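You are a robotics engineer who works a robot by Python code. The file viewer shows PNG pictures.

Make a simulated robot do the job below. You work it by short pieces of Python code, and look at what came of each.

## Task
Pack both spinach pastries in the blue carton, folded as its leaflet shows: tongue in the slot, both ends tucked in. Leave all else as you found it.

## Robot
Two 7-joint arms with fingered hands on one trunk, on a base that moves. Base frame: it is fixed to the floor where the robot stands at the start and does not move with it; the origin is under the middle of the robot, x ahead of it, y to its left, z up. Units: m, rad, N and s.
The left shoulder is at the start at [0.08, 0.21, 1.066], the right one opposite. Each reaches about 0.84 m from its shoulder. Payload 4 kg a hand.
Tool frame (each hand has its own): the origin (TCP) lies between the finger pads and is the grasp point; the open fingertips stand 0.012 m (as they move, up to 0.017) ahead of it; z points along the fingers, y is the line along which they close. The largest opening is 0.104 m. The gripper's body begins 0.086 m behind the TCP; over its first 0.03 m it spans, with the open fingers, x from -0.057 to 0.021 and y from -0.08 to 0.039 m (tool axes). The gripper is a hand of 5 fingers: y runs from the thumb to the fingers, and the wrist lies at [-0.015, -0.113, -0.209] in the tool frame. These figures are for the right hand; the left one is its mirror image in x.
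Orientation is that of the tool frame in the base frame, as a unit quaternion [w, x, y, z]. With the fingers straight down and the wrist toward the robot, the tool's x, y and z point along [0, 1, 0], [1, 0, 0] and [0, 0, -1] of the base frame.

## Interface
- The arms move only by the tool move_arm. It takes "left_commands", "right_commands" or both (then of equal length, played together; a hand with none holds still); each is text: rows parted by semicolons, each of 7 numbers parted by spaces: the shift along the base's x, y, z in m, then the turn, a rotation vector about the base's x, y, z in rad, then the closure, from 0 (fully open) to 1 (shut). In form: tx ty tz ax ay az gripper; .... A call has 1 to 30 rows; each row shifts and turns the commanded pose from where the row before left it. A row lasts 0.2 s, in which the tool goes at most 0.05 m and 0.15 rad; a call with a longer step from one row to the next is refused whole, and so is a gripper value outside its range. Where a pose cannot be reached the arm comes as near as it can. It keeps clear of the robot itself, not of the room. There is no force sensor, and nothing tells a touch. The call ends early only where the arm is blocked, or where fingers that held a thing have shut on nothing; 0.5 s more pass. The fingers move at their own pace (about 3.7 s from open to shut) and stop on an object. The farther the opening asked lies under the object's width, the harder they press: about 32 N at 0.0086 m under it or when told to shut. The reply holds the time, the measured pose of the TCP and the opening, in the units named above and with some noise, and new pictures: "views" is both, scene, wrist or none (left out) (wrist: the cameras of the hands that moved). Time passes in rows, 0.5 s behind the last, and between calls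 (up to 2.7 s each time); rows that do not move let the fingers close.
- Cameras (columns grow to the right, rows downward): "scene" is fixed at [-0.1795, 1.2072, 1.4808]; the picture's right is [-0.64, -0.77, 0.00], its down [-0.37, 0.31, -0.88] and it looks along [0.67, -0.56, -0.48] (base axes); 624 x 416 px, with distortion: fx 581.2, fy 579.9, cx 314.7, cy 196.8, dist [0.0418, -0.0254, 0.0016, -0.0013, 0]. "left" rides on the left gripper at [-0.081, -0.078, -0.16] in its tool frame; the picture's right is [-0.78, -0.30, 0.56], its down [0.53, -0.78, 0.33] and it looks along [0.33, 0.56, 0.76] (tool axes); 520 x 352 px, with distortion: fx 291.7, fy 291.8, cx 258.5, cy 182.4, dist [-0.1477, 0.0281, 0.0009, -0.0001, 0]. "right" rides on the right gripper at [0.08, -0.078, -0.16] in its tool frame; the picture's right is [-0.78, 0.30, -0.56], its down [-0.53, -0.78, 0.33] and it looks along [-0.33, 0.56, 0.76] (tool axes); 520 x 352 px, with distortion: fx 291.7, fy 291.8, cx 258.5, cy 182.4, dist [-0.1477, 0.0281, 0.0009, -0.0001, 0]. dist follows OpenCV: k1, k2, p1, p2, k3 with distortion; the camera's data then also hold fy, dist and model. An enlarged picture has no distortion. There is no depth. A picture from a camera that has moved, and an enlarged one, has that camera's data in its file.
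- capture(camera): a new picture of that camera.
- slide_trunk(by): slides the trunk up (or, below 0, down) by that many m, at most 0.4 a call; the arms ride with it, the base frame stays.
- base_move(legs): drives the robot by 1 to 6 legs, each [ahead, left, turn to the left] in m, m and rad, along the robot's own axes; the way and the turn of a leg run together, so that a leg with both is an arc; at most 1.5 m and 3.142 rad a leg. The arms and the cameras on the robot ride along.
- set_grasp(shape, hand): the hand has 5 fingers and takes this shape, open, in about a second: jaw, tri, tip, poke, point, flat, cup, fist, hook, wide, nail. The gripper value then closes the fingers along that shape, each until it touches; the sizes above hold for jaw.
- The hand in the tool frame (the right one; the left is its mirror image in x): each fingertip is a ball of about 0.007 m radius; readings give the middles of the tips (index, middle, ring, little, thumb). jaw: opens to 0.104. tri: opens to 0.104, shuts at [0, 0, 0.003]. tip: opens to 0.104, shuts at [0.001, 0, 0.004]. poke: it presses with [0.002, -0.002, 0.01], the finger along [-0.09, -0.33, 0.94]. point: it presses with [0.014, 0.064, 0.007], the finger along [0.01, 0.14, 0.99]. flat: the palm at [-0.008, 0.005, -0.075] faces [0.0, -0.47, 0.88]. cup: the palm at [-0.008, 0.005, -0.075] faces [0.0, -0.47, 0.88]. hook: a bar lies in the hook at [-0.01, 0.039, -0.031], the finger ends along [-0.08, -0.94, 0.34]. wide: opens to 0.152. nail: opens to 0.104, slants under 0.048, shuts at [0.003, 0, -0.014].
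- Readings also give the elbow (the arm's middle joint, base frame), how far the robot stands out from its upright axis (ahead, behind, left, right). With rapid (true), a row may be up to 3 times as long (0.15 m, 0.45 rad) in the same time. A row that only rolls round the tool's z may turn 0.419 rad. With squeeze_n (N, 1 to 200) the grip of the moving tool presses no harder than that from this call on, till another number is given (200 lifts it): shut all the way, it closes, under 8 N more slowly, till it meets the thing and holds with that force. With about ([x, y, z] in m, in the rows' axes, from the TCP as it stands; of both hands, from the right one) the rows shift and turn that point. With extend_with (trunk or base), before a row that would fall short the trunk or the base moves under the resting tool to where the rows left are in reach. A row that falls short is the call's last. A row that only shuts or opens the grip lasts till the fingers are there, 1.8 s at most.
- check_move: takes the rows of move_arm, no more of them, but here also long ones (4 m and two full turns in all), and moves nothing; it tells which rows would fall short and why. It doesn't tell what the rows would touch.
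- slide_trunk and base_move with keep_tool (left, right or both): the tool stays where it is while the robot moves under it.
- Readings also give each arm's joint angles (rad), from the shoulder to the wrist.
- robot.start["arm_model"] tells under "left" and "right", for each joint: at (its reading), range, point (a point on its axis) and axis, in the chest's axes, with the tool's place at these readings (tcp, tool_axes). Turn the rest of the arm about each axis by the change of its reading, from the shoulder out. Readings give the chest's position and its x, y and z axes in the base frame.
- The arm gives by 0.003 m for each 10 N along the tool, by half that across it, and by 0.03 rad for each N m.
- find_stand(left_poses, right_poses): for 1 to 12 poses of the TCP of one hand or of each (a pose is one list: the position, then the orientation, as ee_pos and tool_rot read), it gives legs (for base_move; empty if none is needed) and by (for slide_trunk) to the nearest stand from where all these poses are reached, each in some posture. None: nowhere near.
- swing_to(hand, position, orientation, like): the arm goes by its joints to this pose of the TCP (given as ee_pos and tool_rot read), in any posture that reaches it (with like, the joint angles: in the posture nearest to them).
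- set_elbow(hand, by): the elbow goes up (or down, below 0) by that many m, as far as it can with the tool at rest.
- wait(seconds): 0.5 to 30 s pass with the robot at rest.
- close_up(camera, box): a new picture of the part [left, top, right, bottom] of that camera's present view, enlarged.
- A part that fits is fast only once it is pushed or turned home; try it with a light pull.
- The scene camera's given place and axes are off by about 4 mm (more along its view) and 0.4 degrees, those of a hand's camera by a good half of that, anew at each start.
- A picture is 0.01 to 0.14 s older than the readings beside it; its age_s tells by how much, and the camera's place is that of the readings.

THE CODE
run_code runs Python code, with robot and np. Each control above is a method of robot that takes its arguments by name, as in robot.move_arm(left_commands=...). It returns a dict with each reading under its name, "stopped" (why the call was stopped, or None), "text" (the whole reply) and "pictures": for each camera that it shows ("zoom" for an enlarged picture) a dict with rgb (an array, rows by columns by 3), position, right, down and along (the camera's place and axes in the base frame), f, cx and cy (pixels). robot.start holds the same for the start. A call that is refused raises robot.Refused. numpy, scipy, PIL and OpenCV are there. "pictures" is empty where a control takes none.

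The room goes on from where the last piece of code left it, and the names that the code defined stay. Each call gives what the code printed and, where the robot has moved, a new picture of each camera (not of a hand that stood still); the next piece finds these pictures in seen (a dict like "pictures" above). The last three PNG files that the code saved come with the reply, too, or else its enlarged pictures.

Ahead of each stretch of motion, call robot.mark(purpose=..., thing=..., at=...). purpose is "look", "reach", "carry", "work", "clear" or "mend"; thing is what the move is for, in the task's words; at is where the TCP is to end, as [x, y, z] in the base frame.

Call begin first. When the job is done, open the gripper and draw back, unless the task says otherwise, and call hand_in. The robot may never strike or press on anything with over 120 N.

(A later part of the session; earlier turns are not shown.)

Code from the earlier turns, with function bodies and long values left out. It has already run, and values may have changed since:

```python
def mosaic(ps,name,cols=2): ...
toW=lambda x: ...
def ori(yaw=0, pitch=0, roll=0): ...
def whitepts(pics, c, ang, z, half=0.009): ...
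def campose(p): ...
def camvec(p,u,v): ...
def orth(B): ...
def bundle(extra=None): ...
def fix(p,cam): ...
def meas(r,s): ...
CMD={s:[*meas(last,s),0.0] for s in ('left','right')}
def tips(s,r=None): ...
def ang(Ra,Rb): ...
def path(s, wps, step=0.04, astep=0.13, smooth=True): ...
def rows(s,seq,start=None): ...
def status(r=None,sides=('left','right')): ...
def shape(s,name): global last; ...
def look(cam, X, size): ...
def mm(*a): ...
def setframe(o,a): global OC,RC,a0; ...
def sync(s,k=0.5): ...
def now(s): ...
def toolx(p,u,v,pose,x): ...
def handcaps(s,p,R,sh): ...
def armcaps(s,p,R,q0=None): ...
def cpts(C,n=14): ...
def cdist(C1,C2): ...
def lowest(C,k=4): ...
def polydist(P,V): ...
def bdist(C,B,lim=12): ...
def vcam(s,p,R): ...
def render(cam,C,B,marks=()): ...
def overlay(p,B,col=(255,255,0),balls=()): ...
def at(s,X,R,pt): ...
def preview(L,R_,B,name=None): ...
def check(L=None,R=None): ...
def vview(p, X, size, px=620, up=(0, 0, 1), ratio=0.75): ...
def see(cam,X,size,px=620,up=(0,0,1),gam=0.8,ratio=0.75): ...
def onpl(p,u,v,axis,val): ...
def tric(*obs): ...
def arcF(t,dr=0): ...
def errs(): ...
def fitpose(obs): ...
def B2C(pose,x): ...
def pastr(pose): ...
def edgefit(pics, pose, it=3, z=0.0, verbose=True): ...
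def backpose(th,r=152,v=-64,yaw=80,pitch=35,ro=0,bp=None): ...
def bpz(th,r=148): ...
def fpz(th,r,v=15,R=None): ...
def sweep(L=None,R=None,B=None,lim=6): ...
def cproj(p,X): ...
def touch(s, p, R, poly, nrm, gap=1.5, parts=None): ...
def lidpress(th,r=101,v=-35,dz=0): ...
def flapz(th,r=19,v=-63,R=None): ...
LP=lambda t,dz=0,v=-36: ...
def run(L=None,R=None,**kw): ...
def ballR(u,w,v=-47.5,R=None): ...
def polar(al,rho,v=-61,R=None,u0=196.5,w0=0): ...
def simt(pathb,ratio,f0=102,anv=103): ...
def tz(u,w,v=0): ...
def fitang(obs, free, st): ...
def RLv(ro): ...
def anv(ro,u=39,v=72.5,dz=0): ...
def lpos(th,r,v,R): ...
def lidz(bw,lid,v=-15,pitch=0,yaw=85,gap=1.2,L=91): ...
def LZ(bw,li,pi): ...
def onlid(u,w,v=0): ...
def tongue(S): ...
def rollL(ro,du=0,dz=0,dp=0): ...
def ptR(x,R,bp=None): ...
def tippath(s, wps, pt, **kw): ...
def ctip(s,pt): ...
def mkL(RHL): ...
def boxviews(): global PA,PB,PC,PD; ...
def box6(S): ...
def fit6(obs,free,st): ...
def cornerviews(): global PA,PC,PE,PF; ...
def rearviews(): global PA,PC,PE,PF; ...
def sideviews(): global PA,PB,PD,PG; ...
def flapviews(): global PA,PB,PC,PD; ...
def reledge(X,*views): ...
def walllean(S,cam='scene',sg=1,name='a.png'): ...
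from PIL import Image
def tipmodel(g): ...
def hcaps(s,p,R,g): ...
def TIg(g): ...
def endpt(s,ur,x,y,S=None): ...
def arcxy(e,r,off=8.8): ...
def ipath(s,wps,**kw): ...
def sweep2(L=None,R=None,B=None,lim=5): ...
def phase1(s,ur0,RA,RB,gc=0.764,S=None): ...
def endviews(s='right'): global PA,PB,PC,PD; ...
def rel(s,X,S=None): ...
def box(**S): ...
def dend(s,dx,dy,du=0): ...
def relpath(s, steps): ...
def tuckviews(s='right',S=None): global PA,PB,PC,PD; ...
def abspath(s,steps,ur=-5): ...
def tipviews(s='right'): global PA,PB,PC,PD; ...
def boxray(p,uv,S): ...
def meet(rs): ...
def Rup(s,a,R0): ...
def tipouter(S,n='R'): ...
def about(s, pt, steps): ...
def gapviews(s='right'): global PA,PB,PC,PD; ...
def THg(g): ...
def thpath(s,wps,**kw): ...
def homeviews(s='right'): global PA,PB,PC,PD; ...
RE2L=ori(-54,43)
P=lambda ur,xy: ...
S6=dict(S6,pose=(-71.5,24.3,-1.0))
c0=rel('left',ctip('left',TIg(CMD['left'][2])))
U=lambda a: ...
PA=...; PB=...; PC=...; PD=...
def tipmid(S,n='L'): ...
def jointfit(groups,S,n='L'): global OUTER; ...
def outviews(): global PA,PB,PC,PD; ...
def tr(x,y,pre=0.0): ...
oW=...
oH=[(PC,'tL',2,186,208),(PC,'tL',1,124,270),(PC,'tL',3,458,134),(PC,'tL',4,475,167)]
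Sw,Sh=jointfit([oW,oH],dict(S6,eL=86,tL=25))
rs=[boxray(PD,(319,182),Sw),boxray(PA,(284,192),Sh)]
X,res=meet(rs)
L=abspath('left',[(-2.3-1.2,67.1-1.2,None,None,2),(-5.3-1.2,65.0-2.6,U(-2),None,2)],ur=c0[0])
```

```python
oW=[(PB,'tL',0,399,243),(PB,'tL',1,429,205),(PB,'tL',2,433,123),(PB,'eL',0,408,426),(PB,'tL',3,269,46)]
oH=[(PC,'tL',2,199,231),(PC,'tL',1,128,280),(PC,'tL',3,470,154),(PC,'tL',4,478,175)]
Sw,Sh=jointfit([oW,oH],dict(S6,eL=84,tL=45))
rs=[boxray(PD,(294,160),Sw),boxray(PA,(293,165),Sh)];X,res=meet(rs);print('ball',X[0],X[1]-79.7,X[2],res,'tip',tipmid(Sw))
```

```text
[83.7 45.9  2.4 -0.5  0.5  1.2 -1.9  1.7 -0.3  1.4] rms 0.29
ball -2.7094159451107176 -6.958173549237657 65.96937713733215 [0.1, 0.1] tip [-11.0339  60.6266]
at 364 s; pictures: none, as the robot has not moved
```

```python
L=abspath('left',[(-7.2,58.6,U(0),None,2),(-6.2,56.6,U(7),None,2),(-2.7,54.2,U(13),None,2),(4.3,53,None,None,2),(10.8,49.8,U(12),None,2),(13.3,45.3,U(8),None,2)],ur=c0[0])
if check(L,None):
    robot.mark(purpose='work',thing='tab of the left end',at=toW(L[-1][0]).tolist())
    run(L,None);gapviews('left')
```

```text
every row is in reach
t 366.6 stopped None
left pos [-84.8 133.   40.3] err [0.7 0.3 3. ] rot [-0.004 -0.003  0.001] w 0.0231 q [0.047, -0.284, 0.447, 1.791, 1.412, -1.407, -1.648]
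  tool tips [[0.2, 18.1, 3.7], [9.4, -4.8, -47.9], [24.3, -6.3, -55.5], [35.9, -7.6, -62.0], [-0.1, -19.8, 2.8]]
  tips [[-75.3, 119.2, 48.2], [-98.6, 163.1, 76.4], [-90.2, 176.3, 82.8], [-84.0, 186.8, 88.2], [-92.2, 145.1, 26.3]]
[array([-5.5, 15.1, 48.2]), array([-22.8,  40.7,  26.3])] cmd [-6.6 13.3 45.3]
errL [ 0.9601 -0.6142  2.7757] errR [-0.7243  2.0449  6.0734]
at 367 s; pictures: scene, left, a.png
```

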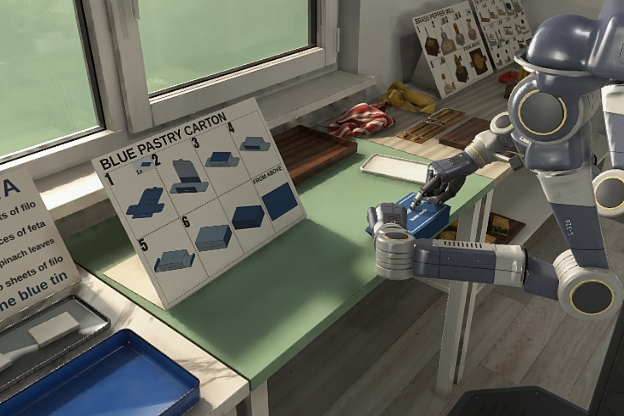

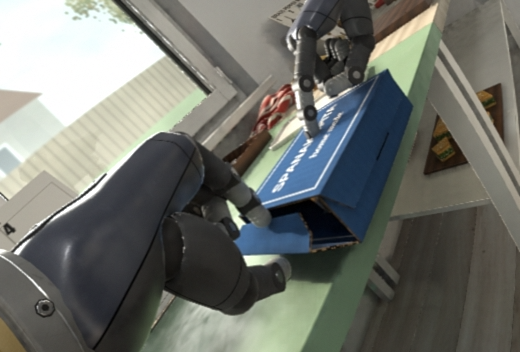

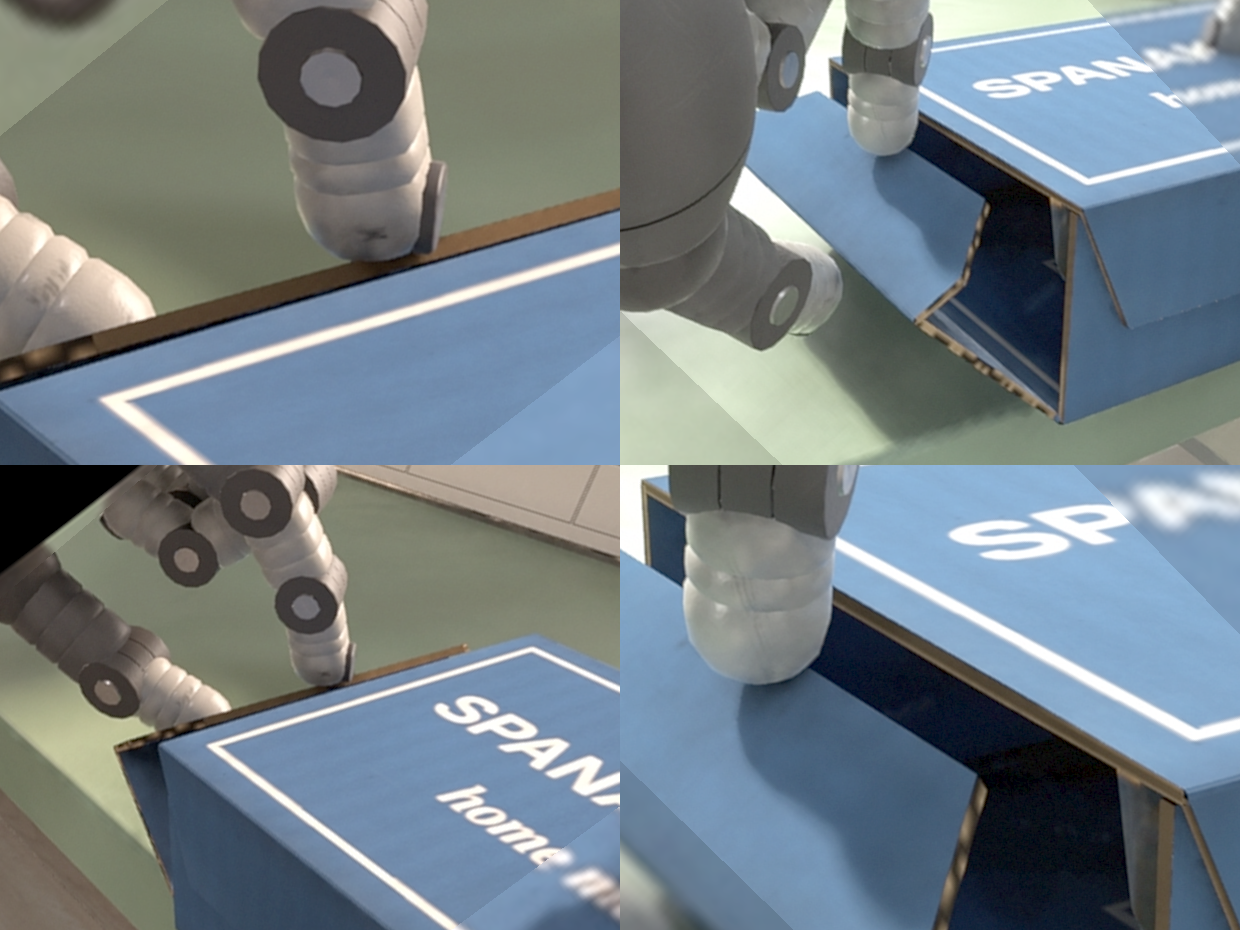

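```python
L=abspath('left',[(12.2,42.5,RE2L,None,3),(12.3,41.5,None,0.86,3)],ur=c0[0])
if check(L,None):
    robot.mark(purpose='work',thing='left end of the blue carton',at=toW(L[-1][0]).tolist())
    run(L,None);gapviews('left')
```

```text
every row is in reach
t 368.3 stopped None
left pos [-83.8 128.1  35.6] err [-0.4  0.5  0.9] rot [-0.004 -0.001 -0.004] w 0.0198 q [0.066, -0.262, 0.452, 1.677, 1.529, -1.447, -1.682]
  tool tips [[-1.2, 12.9, 3.4], [8.8, -4.3, -51.2], [24.6, -6.5, -58.5], [37.6, -7.4, -65.1], [-1.2, -12.8, 0.8]]
  tips [[-77.9, 117.9, 42.0], [-99.0, 164.3, 70.0], [-90.0, 178.9, 73.8], [-82.5, 190.7, 77.9], [-89.9, 134.5, 26.3]]
[array([-8.1, 13.8, 42. ]), array([-20.4,  30.2,  26.3])] cmd [-6.6 12.3 41.5]
errL [-1.4673 -0.4134 -0.1846] errR [-0.9909  2.0079  6.1894]
at 368 s; pictures: scene, right, left, a.png
```

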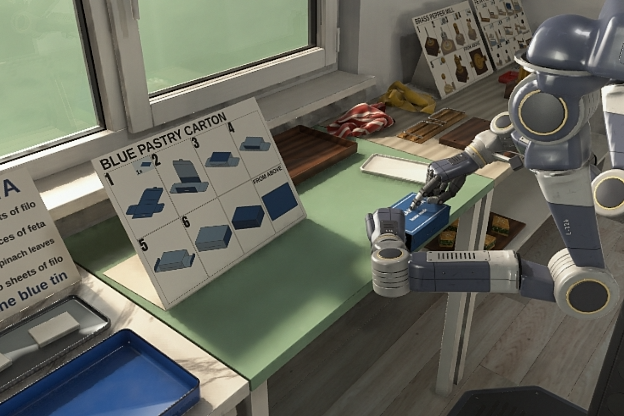

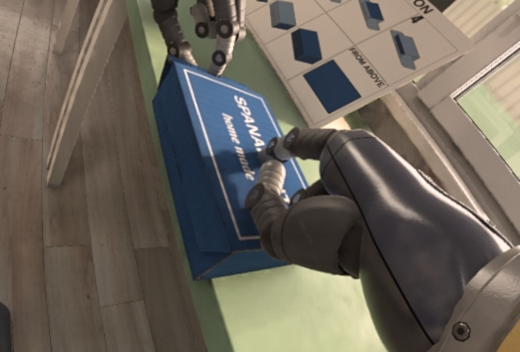

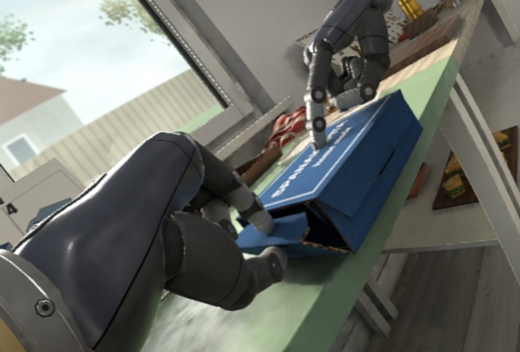

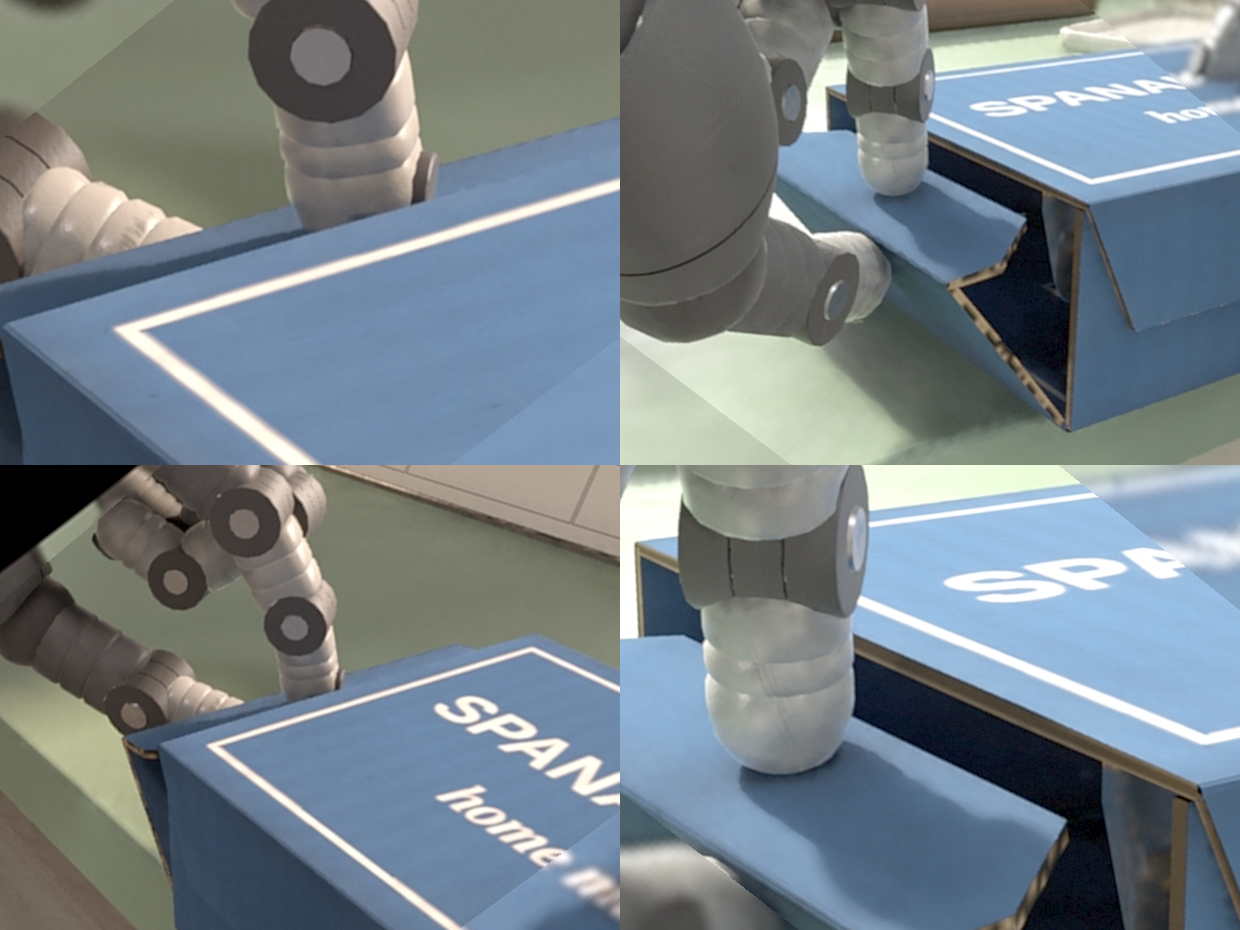

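```python
oW=[(PB,'tL',0,333,288),(PB,'tL',1,384,270),(PB,'tL',2,405,221),(PB,'eL',0,443,423),(PB,'fw',2,463,211),(PB,'lid',3,209,90)]
oH=[(PC,'tL',0,126,275),(PC,'tL',5,464,183),(PC,'lid',3,535,172),(PC,'lid',2,162,283)]
Sw,Sh=jointfit([oW,oH],dict(S6,eL=51,tL=119))
rs=[boxray(PD,(160,235),Sw),boxray(PA,(354,180),Sh)];X,res=meet(rs);print('ball',X[0],X[1]-79.7,X[2],res,'tip',tipmid(Sw))
```

```text
[ 53.5 117.8   1.   -1.3  -0.1  -1.3  -2.4   3.2  -1.3   0.6] rms 0.33
ball -6.630468519102076 13.187254067978728 43.08004054844155 [0.4, 0.4] tip [ 0.7486 37.4745]
at 368 s; pictures: none, as the robot has not moved
```

```python
TT=(1.2,-12.8,1.5)
La=about('left',TT,[(-2.5,1.7,None,None,2),(-4.1,4.2,U(-2),None,2)])
t0=ctip('left',TT);sv=list(CMD['left']);CMD['left']=list(La[-1])
try:
    Lb=[]
    for dx,dy,a,g in [(-5,6.2,-4,0.83),(-6.3,7.5,-4,0.79),(-8,8,-4,0.75),(-11.5,8.3,-4,0.75),(-15.5,8.3,-4,0.75),(-19,8,-4,0.75),(-21.3,7.8,-4,0.75),(-22.3,7.7,-4,0.75)]:
        Lb.append((at('left',t0+dend('left',dx,dy),U(a),THg(g)),U(a),g))
finally: CMD['left']=sv
L=La+Lb
sweep2(L,None,{'lid':box6(S6)['lid']},lim=4)
if check(L,None):
    robot.mark(purpose='work',thing='left end of the blue carton',at=toW(L[-1][0]).tolist())
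    run(L,None);homeviews('left')
```

```text
0 {'lid': (3.8, 'l_idx2')}
1 {'lid': (2.6, 'l_idx2')}
2 {'lid': (1.9, 'l_idx2')}
3 {'lid': (1.7, 'l_idx2')}
4 {'lid': (3.6, 'l_idx2')}
min LR (59.9, 'l_idx2', 'r_idx2', 11)
every row is in reach
t 371.0 stopped None
left pos [-80.2 101.9  49.5] err [ 1.8 -0.1  0.1] rot [-0.003  0.003  0.001] w 0.0255 q [0.056, -0.291, 0.374, 1.707, 1.585, -1.37, -1.641]
  tool tips [[-1.7, 15.1, 3.3], [7.5, -4.2, -51.4], [24.6, -6.5, -58.5], [35.7, -8.3, -65.5], [0.2, -16.3, 1.7]]
  tips [[-73.8, 90.8, 58.2], [-96.5, 139.6, 81.7], [-86.5, 155.1, 84.1], [-81.1, 166.9, 87.2], [-86.5, 109.8, 36.6]]
[array([ -3.4, -13.3,  58.2]), array([-16.4,   5.5,  36.6])]
at 371 s; pictures: scene, right, left, a.png
```

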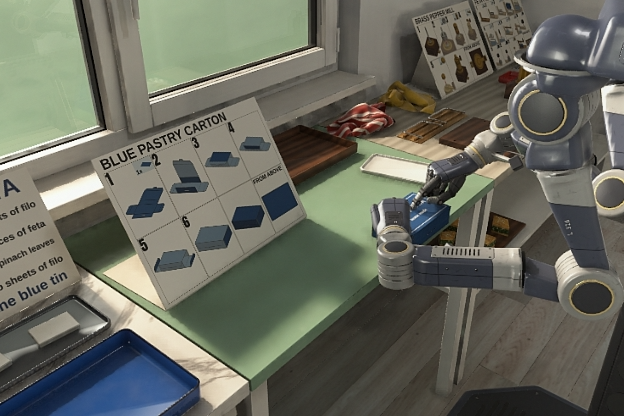

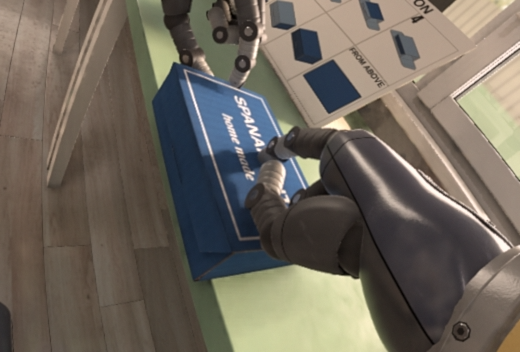

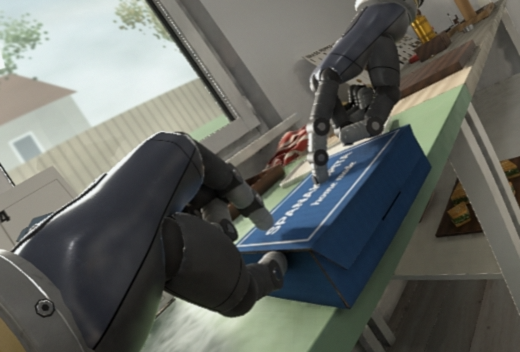

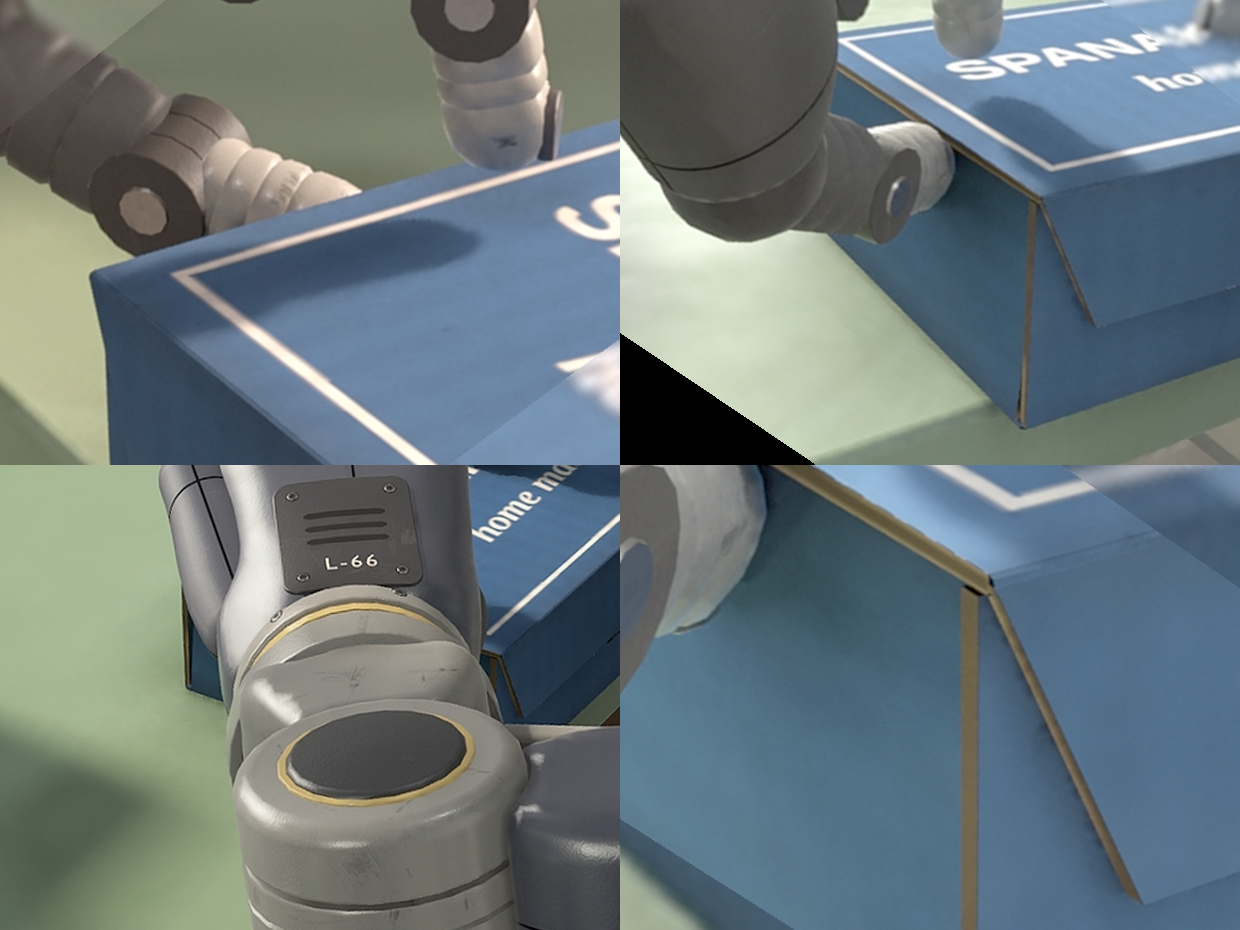

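```python
l0=CMD['left'][0]
L=path('left',[(l0+dend('left',12,1),None,None,2),(l0+dend('left',35,25,-15),None,0.65,2),(mm(-175,205,120),ori(-42,36),0.0,12)])
r0=CMD['right'][0]
R=path('right',[(r0,None,None,2),(r0+mm(0,0,3),None,None,2),(r0+mm(68,-22,3),None,None,12)])
sweep2(L,R,None)
if check(L,R):
    robot.mark(purpose='carry',thing='blue carton',at=toW(R[-1][0]).tolist())
    run(L,R)
    X=mm(-10,5,22)
    PA=see('scene',X,0.3);PB=see('left',X,0.26,gam=0.6);PC=see('right',X,0.26,gam=0.6);PD=see('scene',X+mm(0,80,0),0.15,gam=0.6)
    mosaic([PA,PB,PC,PD],'a.png',2)
```

```text
min LR (64.6, 'l_idx2', 'r_idx2', 0)
every row is in reach
t 374.7 stopped None
left pos [-173.2  204.8  120.4] err [ 1.8 -0.2  0.4] rot [-0.004  0.002  0.002] w 0.0993 q [0.271, -0.469, 0.74, 2.108, 1.602, -1.679, -1.421]
  tool tips [[-0.4, 57.9, 2.2], [7.7, -3.9, -46.2], [25.3, -7.0, -56.1], [35.7, -7.7, -61.9], [-0.2, -59.8, 1.0]]
  tips [[-137.6, 172.5, 152.8], [-190.6, 230.9, 155.4], [-185.0, 249.6, 161.6], [-181.0, 260.0, 165.8], [-209.0, 236.4, 84.4]]
right pos [-24.2 -63.8  31.7] err [-1.1  0.8  3.4] rot [ 0.008 -0.005  0.006] w 0.0959 q [1.6, -0.387, -1.367, 1.812, 0.508, -1.422, -1.272]
  tool tips [[14.4, 62.7, -0.1], [-9.9, -7.0, -58.2], [-24.7, -10.0, -62.8], [-36.6, -9.8, -66.7], [18.6, 31.4, -27.2]]
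  tips [[-1.9, -6.2, 49.7], [-29.3, -88.6, 85.5], [-19.5, -100.5, 89.1], [-10.3, -108.0, 92.9], [-26.8, -34.8, 66.8]]
at 375 s; pictures: scene, right, left, a.png
```

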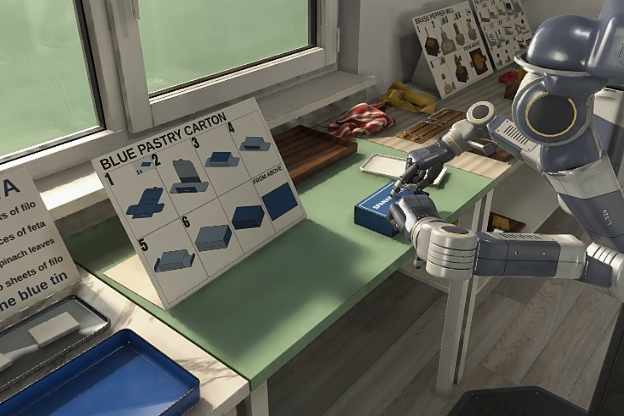

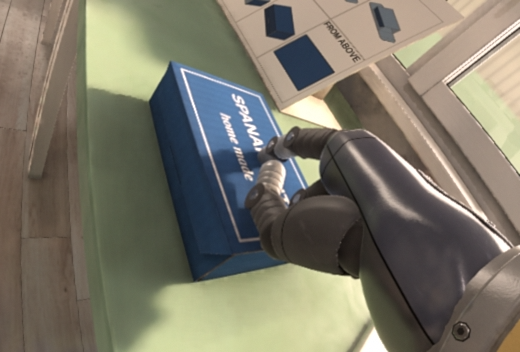

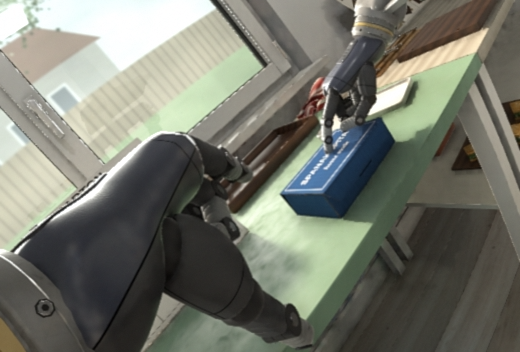

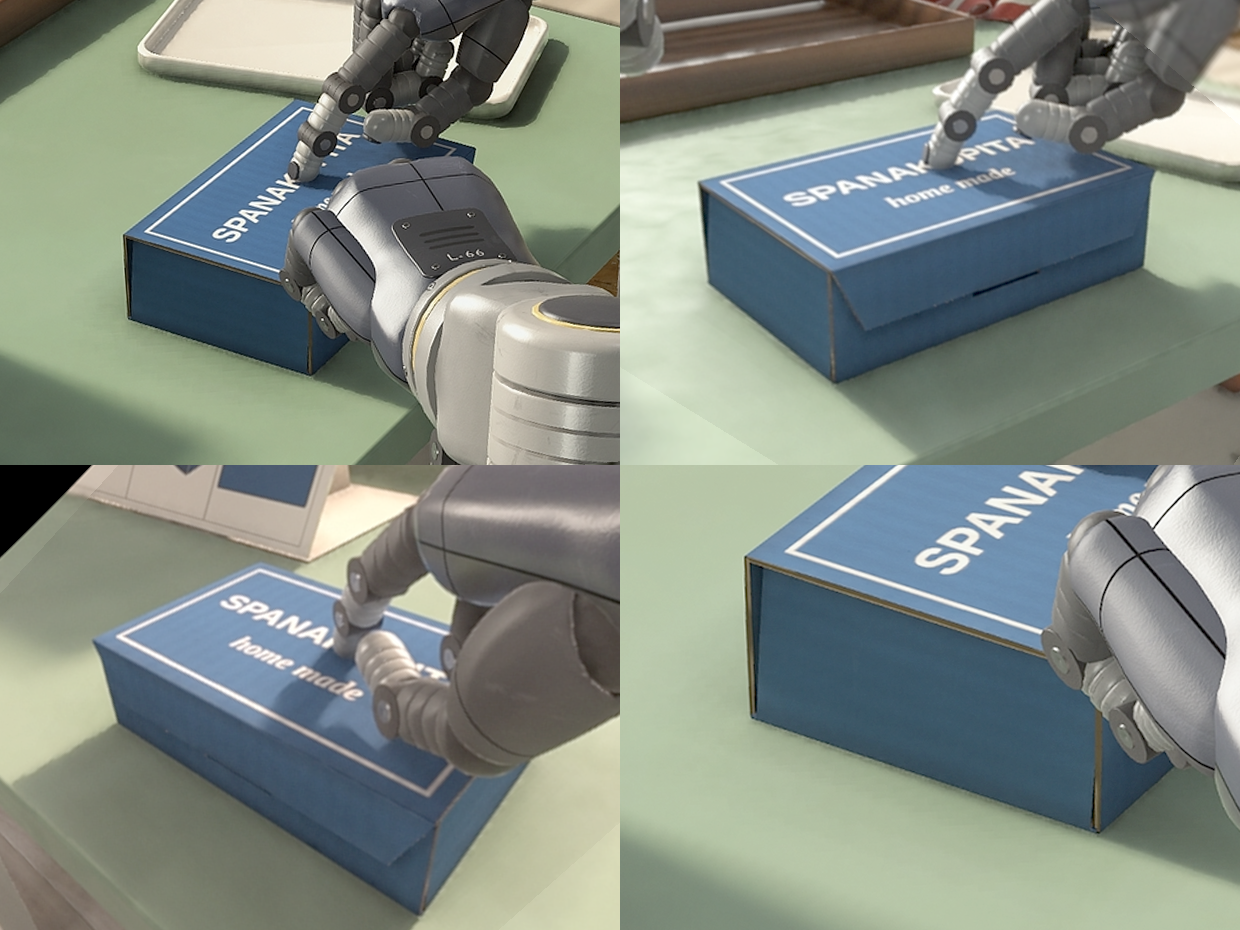

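```python
r0=CMD['right'][0]
R=path('right',[(r0+mm(0,0,22),None,None,2),(mm(-165,-190,120),ori(45,34),None,7)])
sweep2(None,R,box6(dict(S6,pose=(-5,4,0),eL=92,tL=88)))
if check(None,R):
    robot.mark(purpose='clear',thing='blue carton',at=toW(R[-1][0]).tolist())
    run(None,R);last=robot.wait(seconds=3)
    X=mm(-5,4,22)
    PA=see('right',X,0.22,gam=0.6);PB=see('left',X,0.22,gam=0.6);PC=see('left',X+mm(-50,0,-2),0.08,gam=0.5);PD=see('scene',X+mm(0,80,0),0.15,gam=0.6)
    mosaic([PA,PB,PC,PD],'a.png',2)
    a=robot.start['pictures']['scene']['rgb'];b=robot.capture(camera='scene')['pictures']['scene']['rgb']
    Image.fromarray(np.vstack([a,b])).resize((1092,1456)).save('b.png')
    z=robot.close_up(camera='scene',box=[85,90,315,315])['pictures']['zoom']['rgb'];Image.fromarray(z).resize((z.shape[1]*2,z.shape[0]*2)).save('c.png')
```

```text
min LR (222.4, 'l_idx2', 'r_idx0', 1)
every row is in reach
t 377.1 stopped None
right pos [-165.4 -190.8  123. ] err [-0.4 -0.8  3. ] rot [-0.005 -0.     0.   ] w 0.0 q [1.276, -0.494, -0.134, 2.243, 1.218, -1.986, -1.518]
  tool tips [[14.7, 62.0, 0.4], [-9.9, -7.0, -58.2], [-24.7, -10.0, -62.8], [-36.6, -9.8, -66.7], [18.6, 31.4, -27.2]]
  tips [[-139.3, -143.7, 157.1], [-185.5, -224.6, 167.5], [-178.6, -238.7, 169.8], [-171.6, -248.5, 173.2], [-170.9, -169.7, 163.0]]
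at 380 s; pictures: scene, right, a.png, b.png, c.png
```

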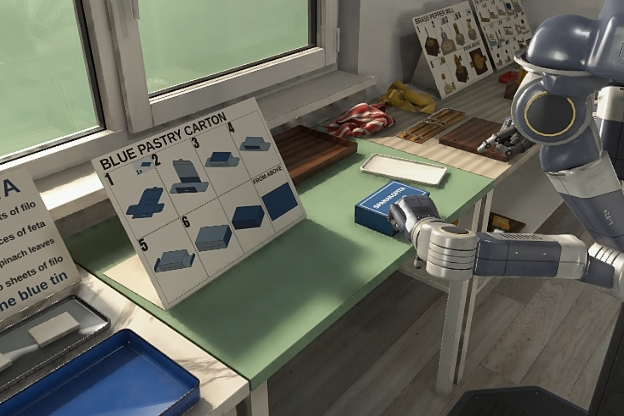

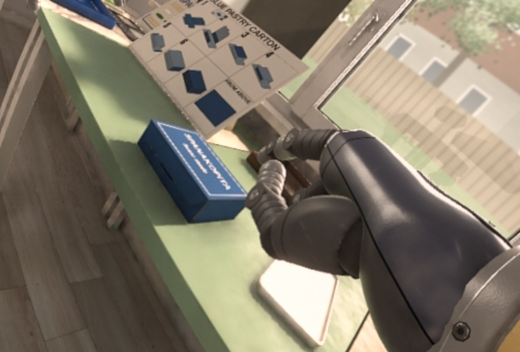

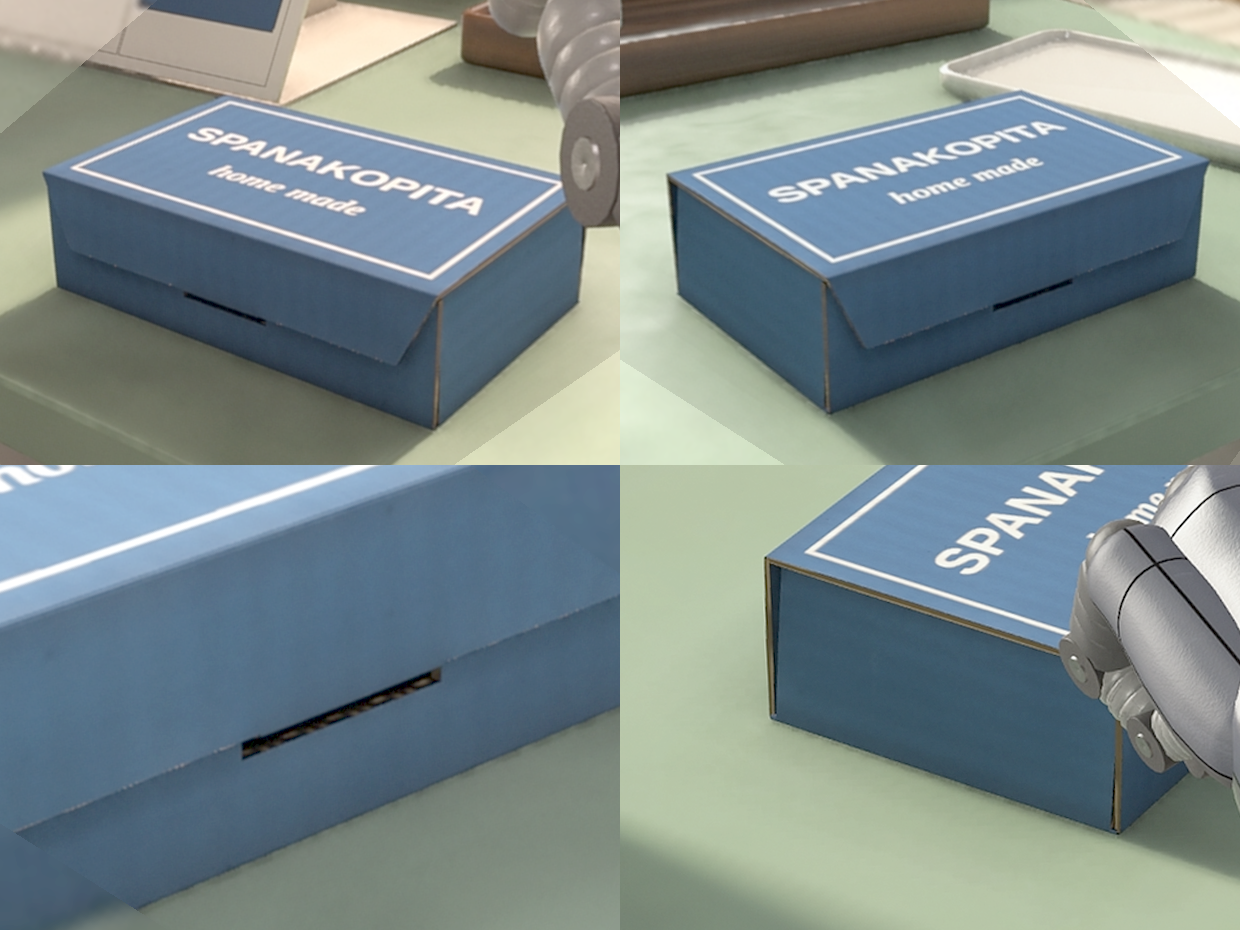

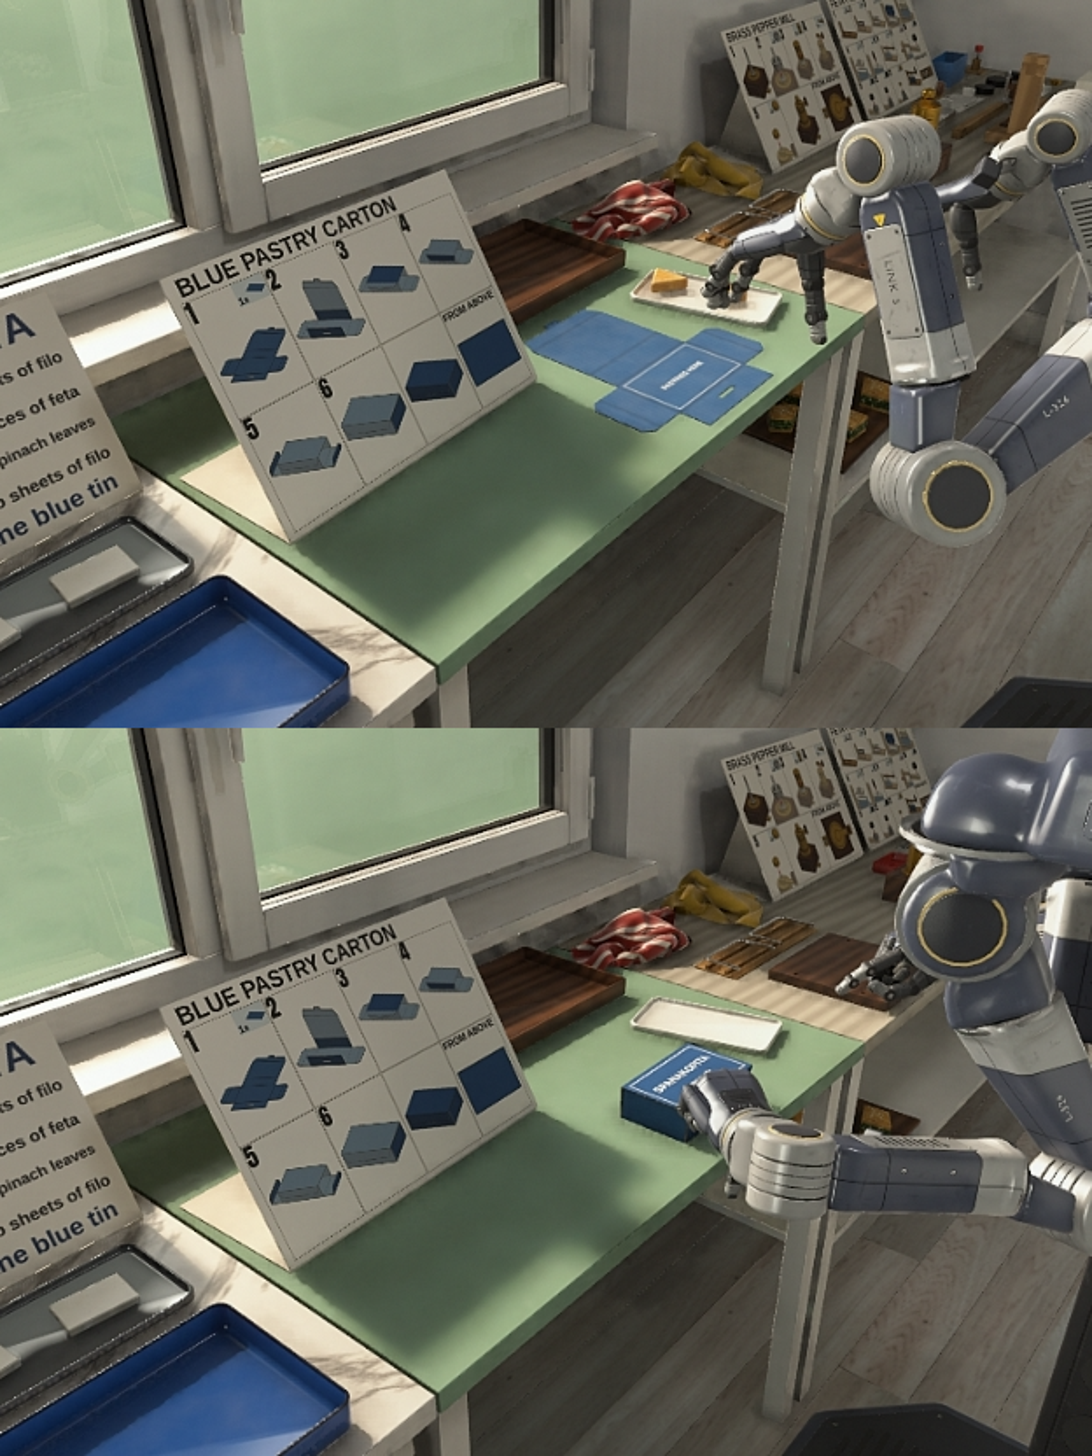

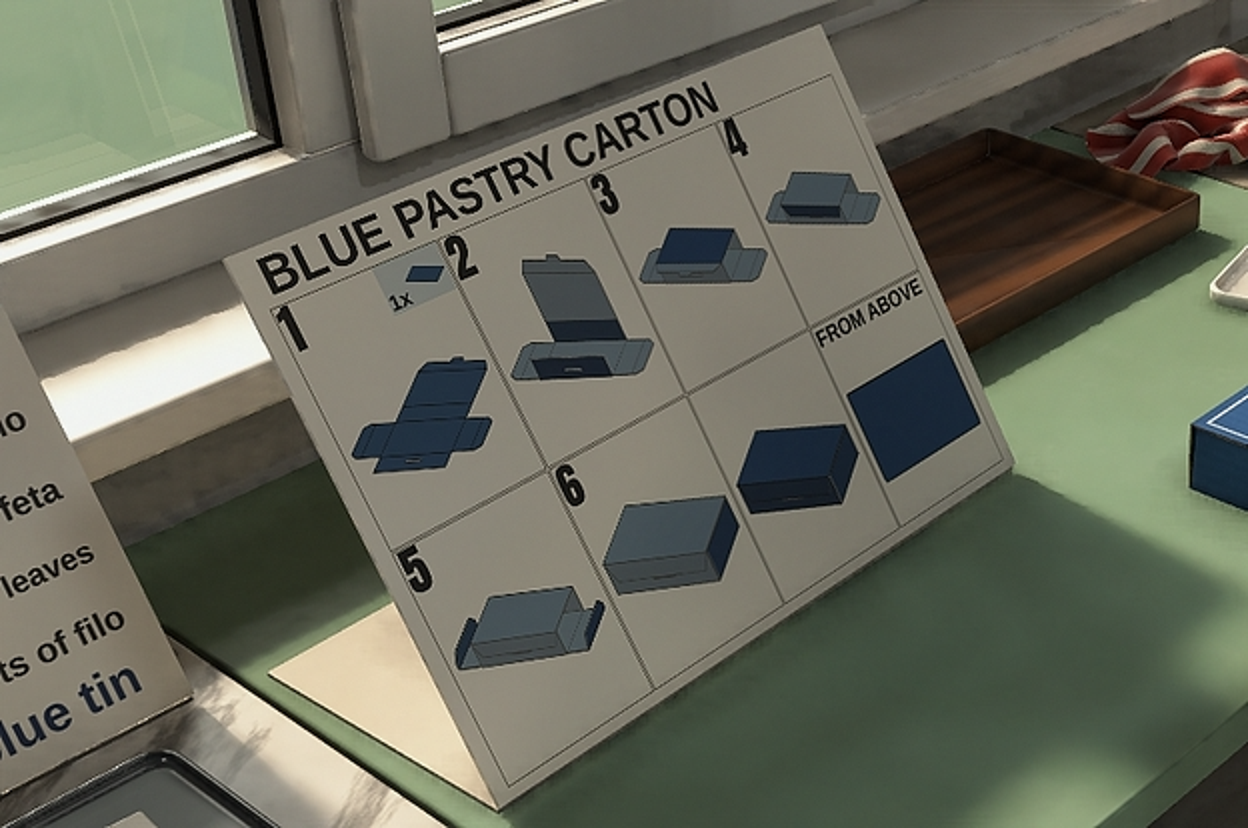

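```python
robot.mark(purpose='clear',thing='blue carton',at=toW(CMD['right'][0]).tolist())
shape('right','jaw')
X=mm(-5,4,22)
mosaic([see('right',X,0.22,gam=0.6),see('left',X,0.22,gam=0.6)],'a.png',2)
```

```text
t 381.0 stopped None
right pos [-165.4 -191.   122.9] err [-0.4 -1.   2.9] rot [-0.005  0.001  0.001] w 0.0978 q [1.276, -0.492, -0.138, 2.241, 1.216, -1.986, -1.517]
  tool tips [[5.9, 58.8, 2.2], [-10.4, 54.3, 4.7], [-28.0, 54.1, 1.3], [-43.7, 49.8, -15.3], [1.6, -55.8, 3.5]]
  tips [[-134.2, -151.3, 153.8], [-124.4, -164.5, 149.2], [-113.4, -178.4, 152.0], [-111.3, -198.5, 163.4], [-197.9, -221.3, 89.0]]
at 384 s; pictures: scene, right, a.png
```

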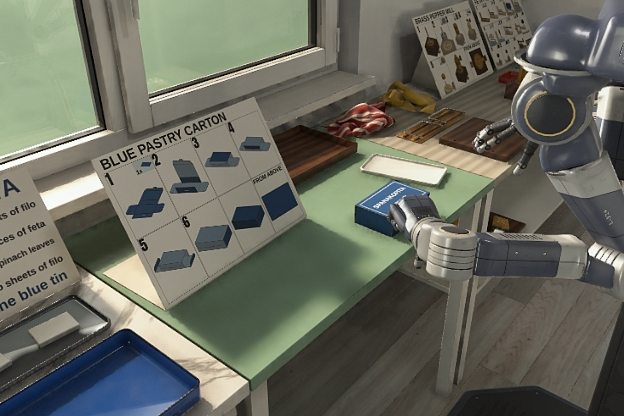

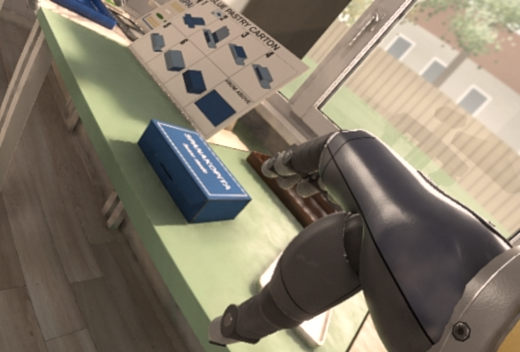

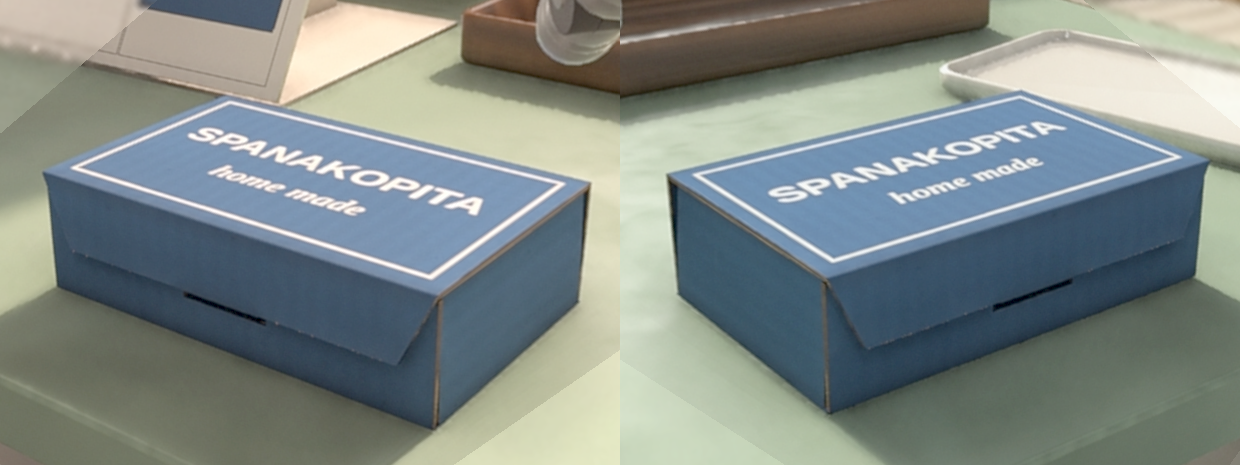

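Request:
hand_in()

```text
Handed in.
```

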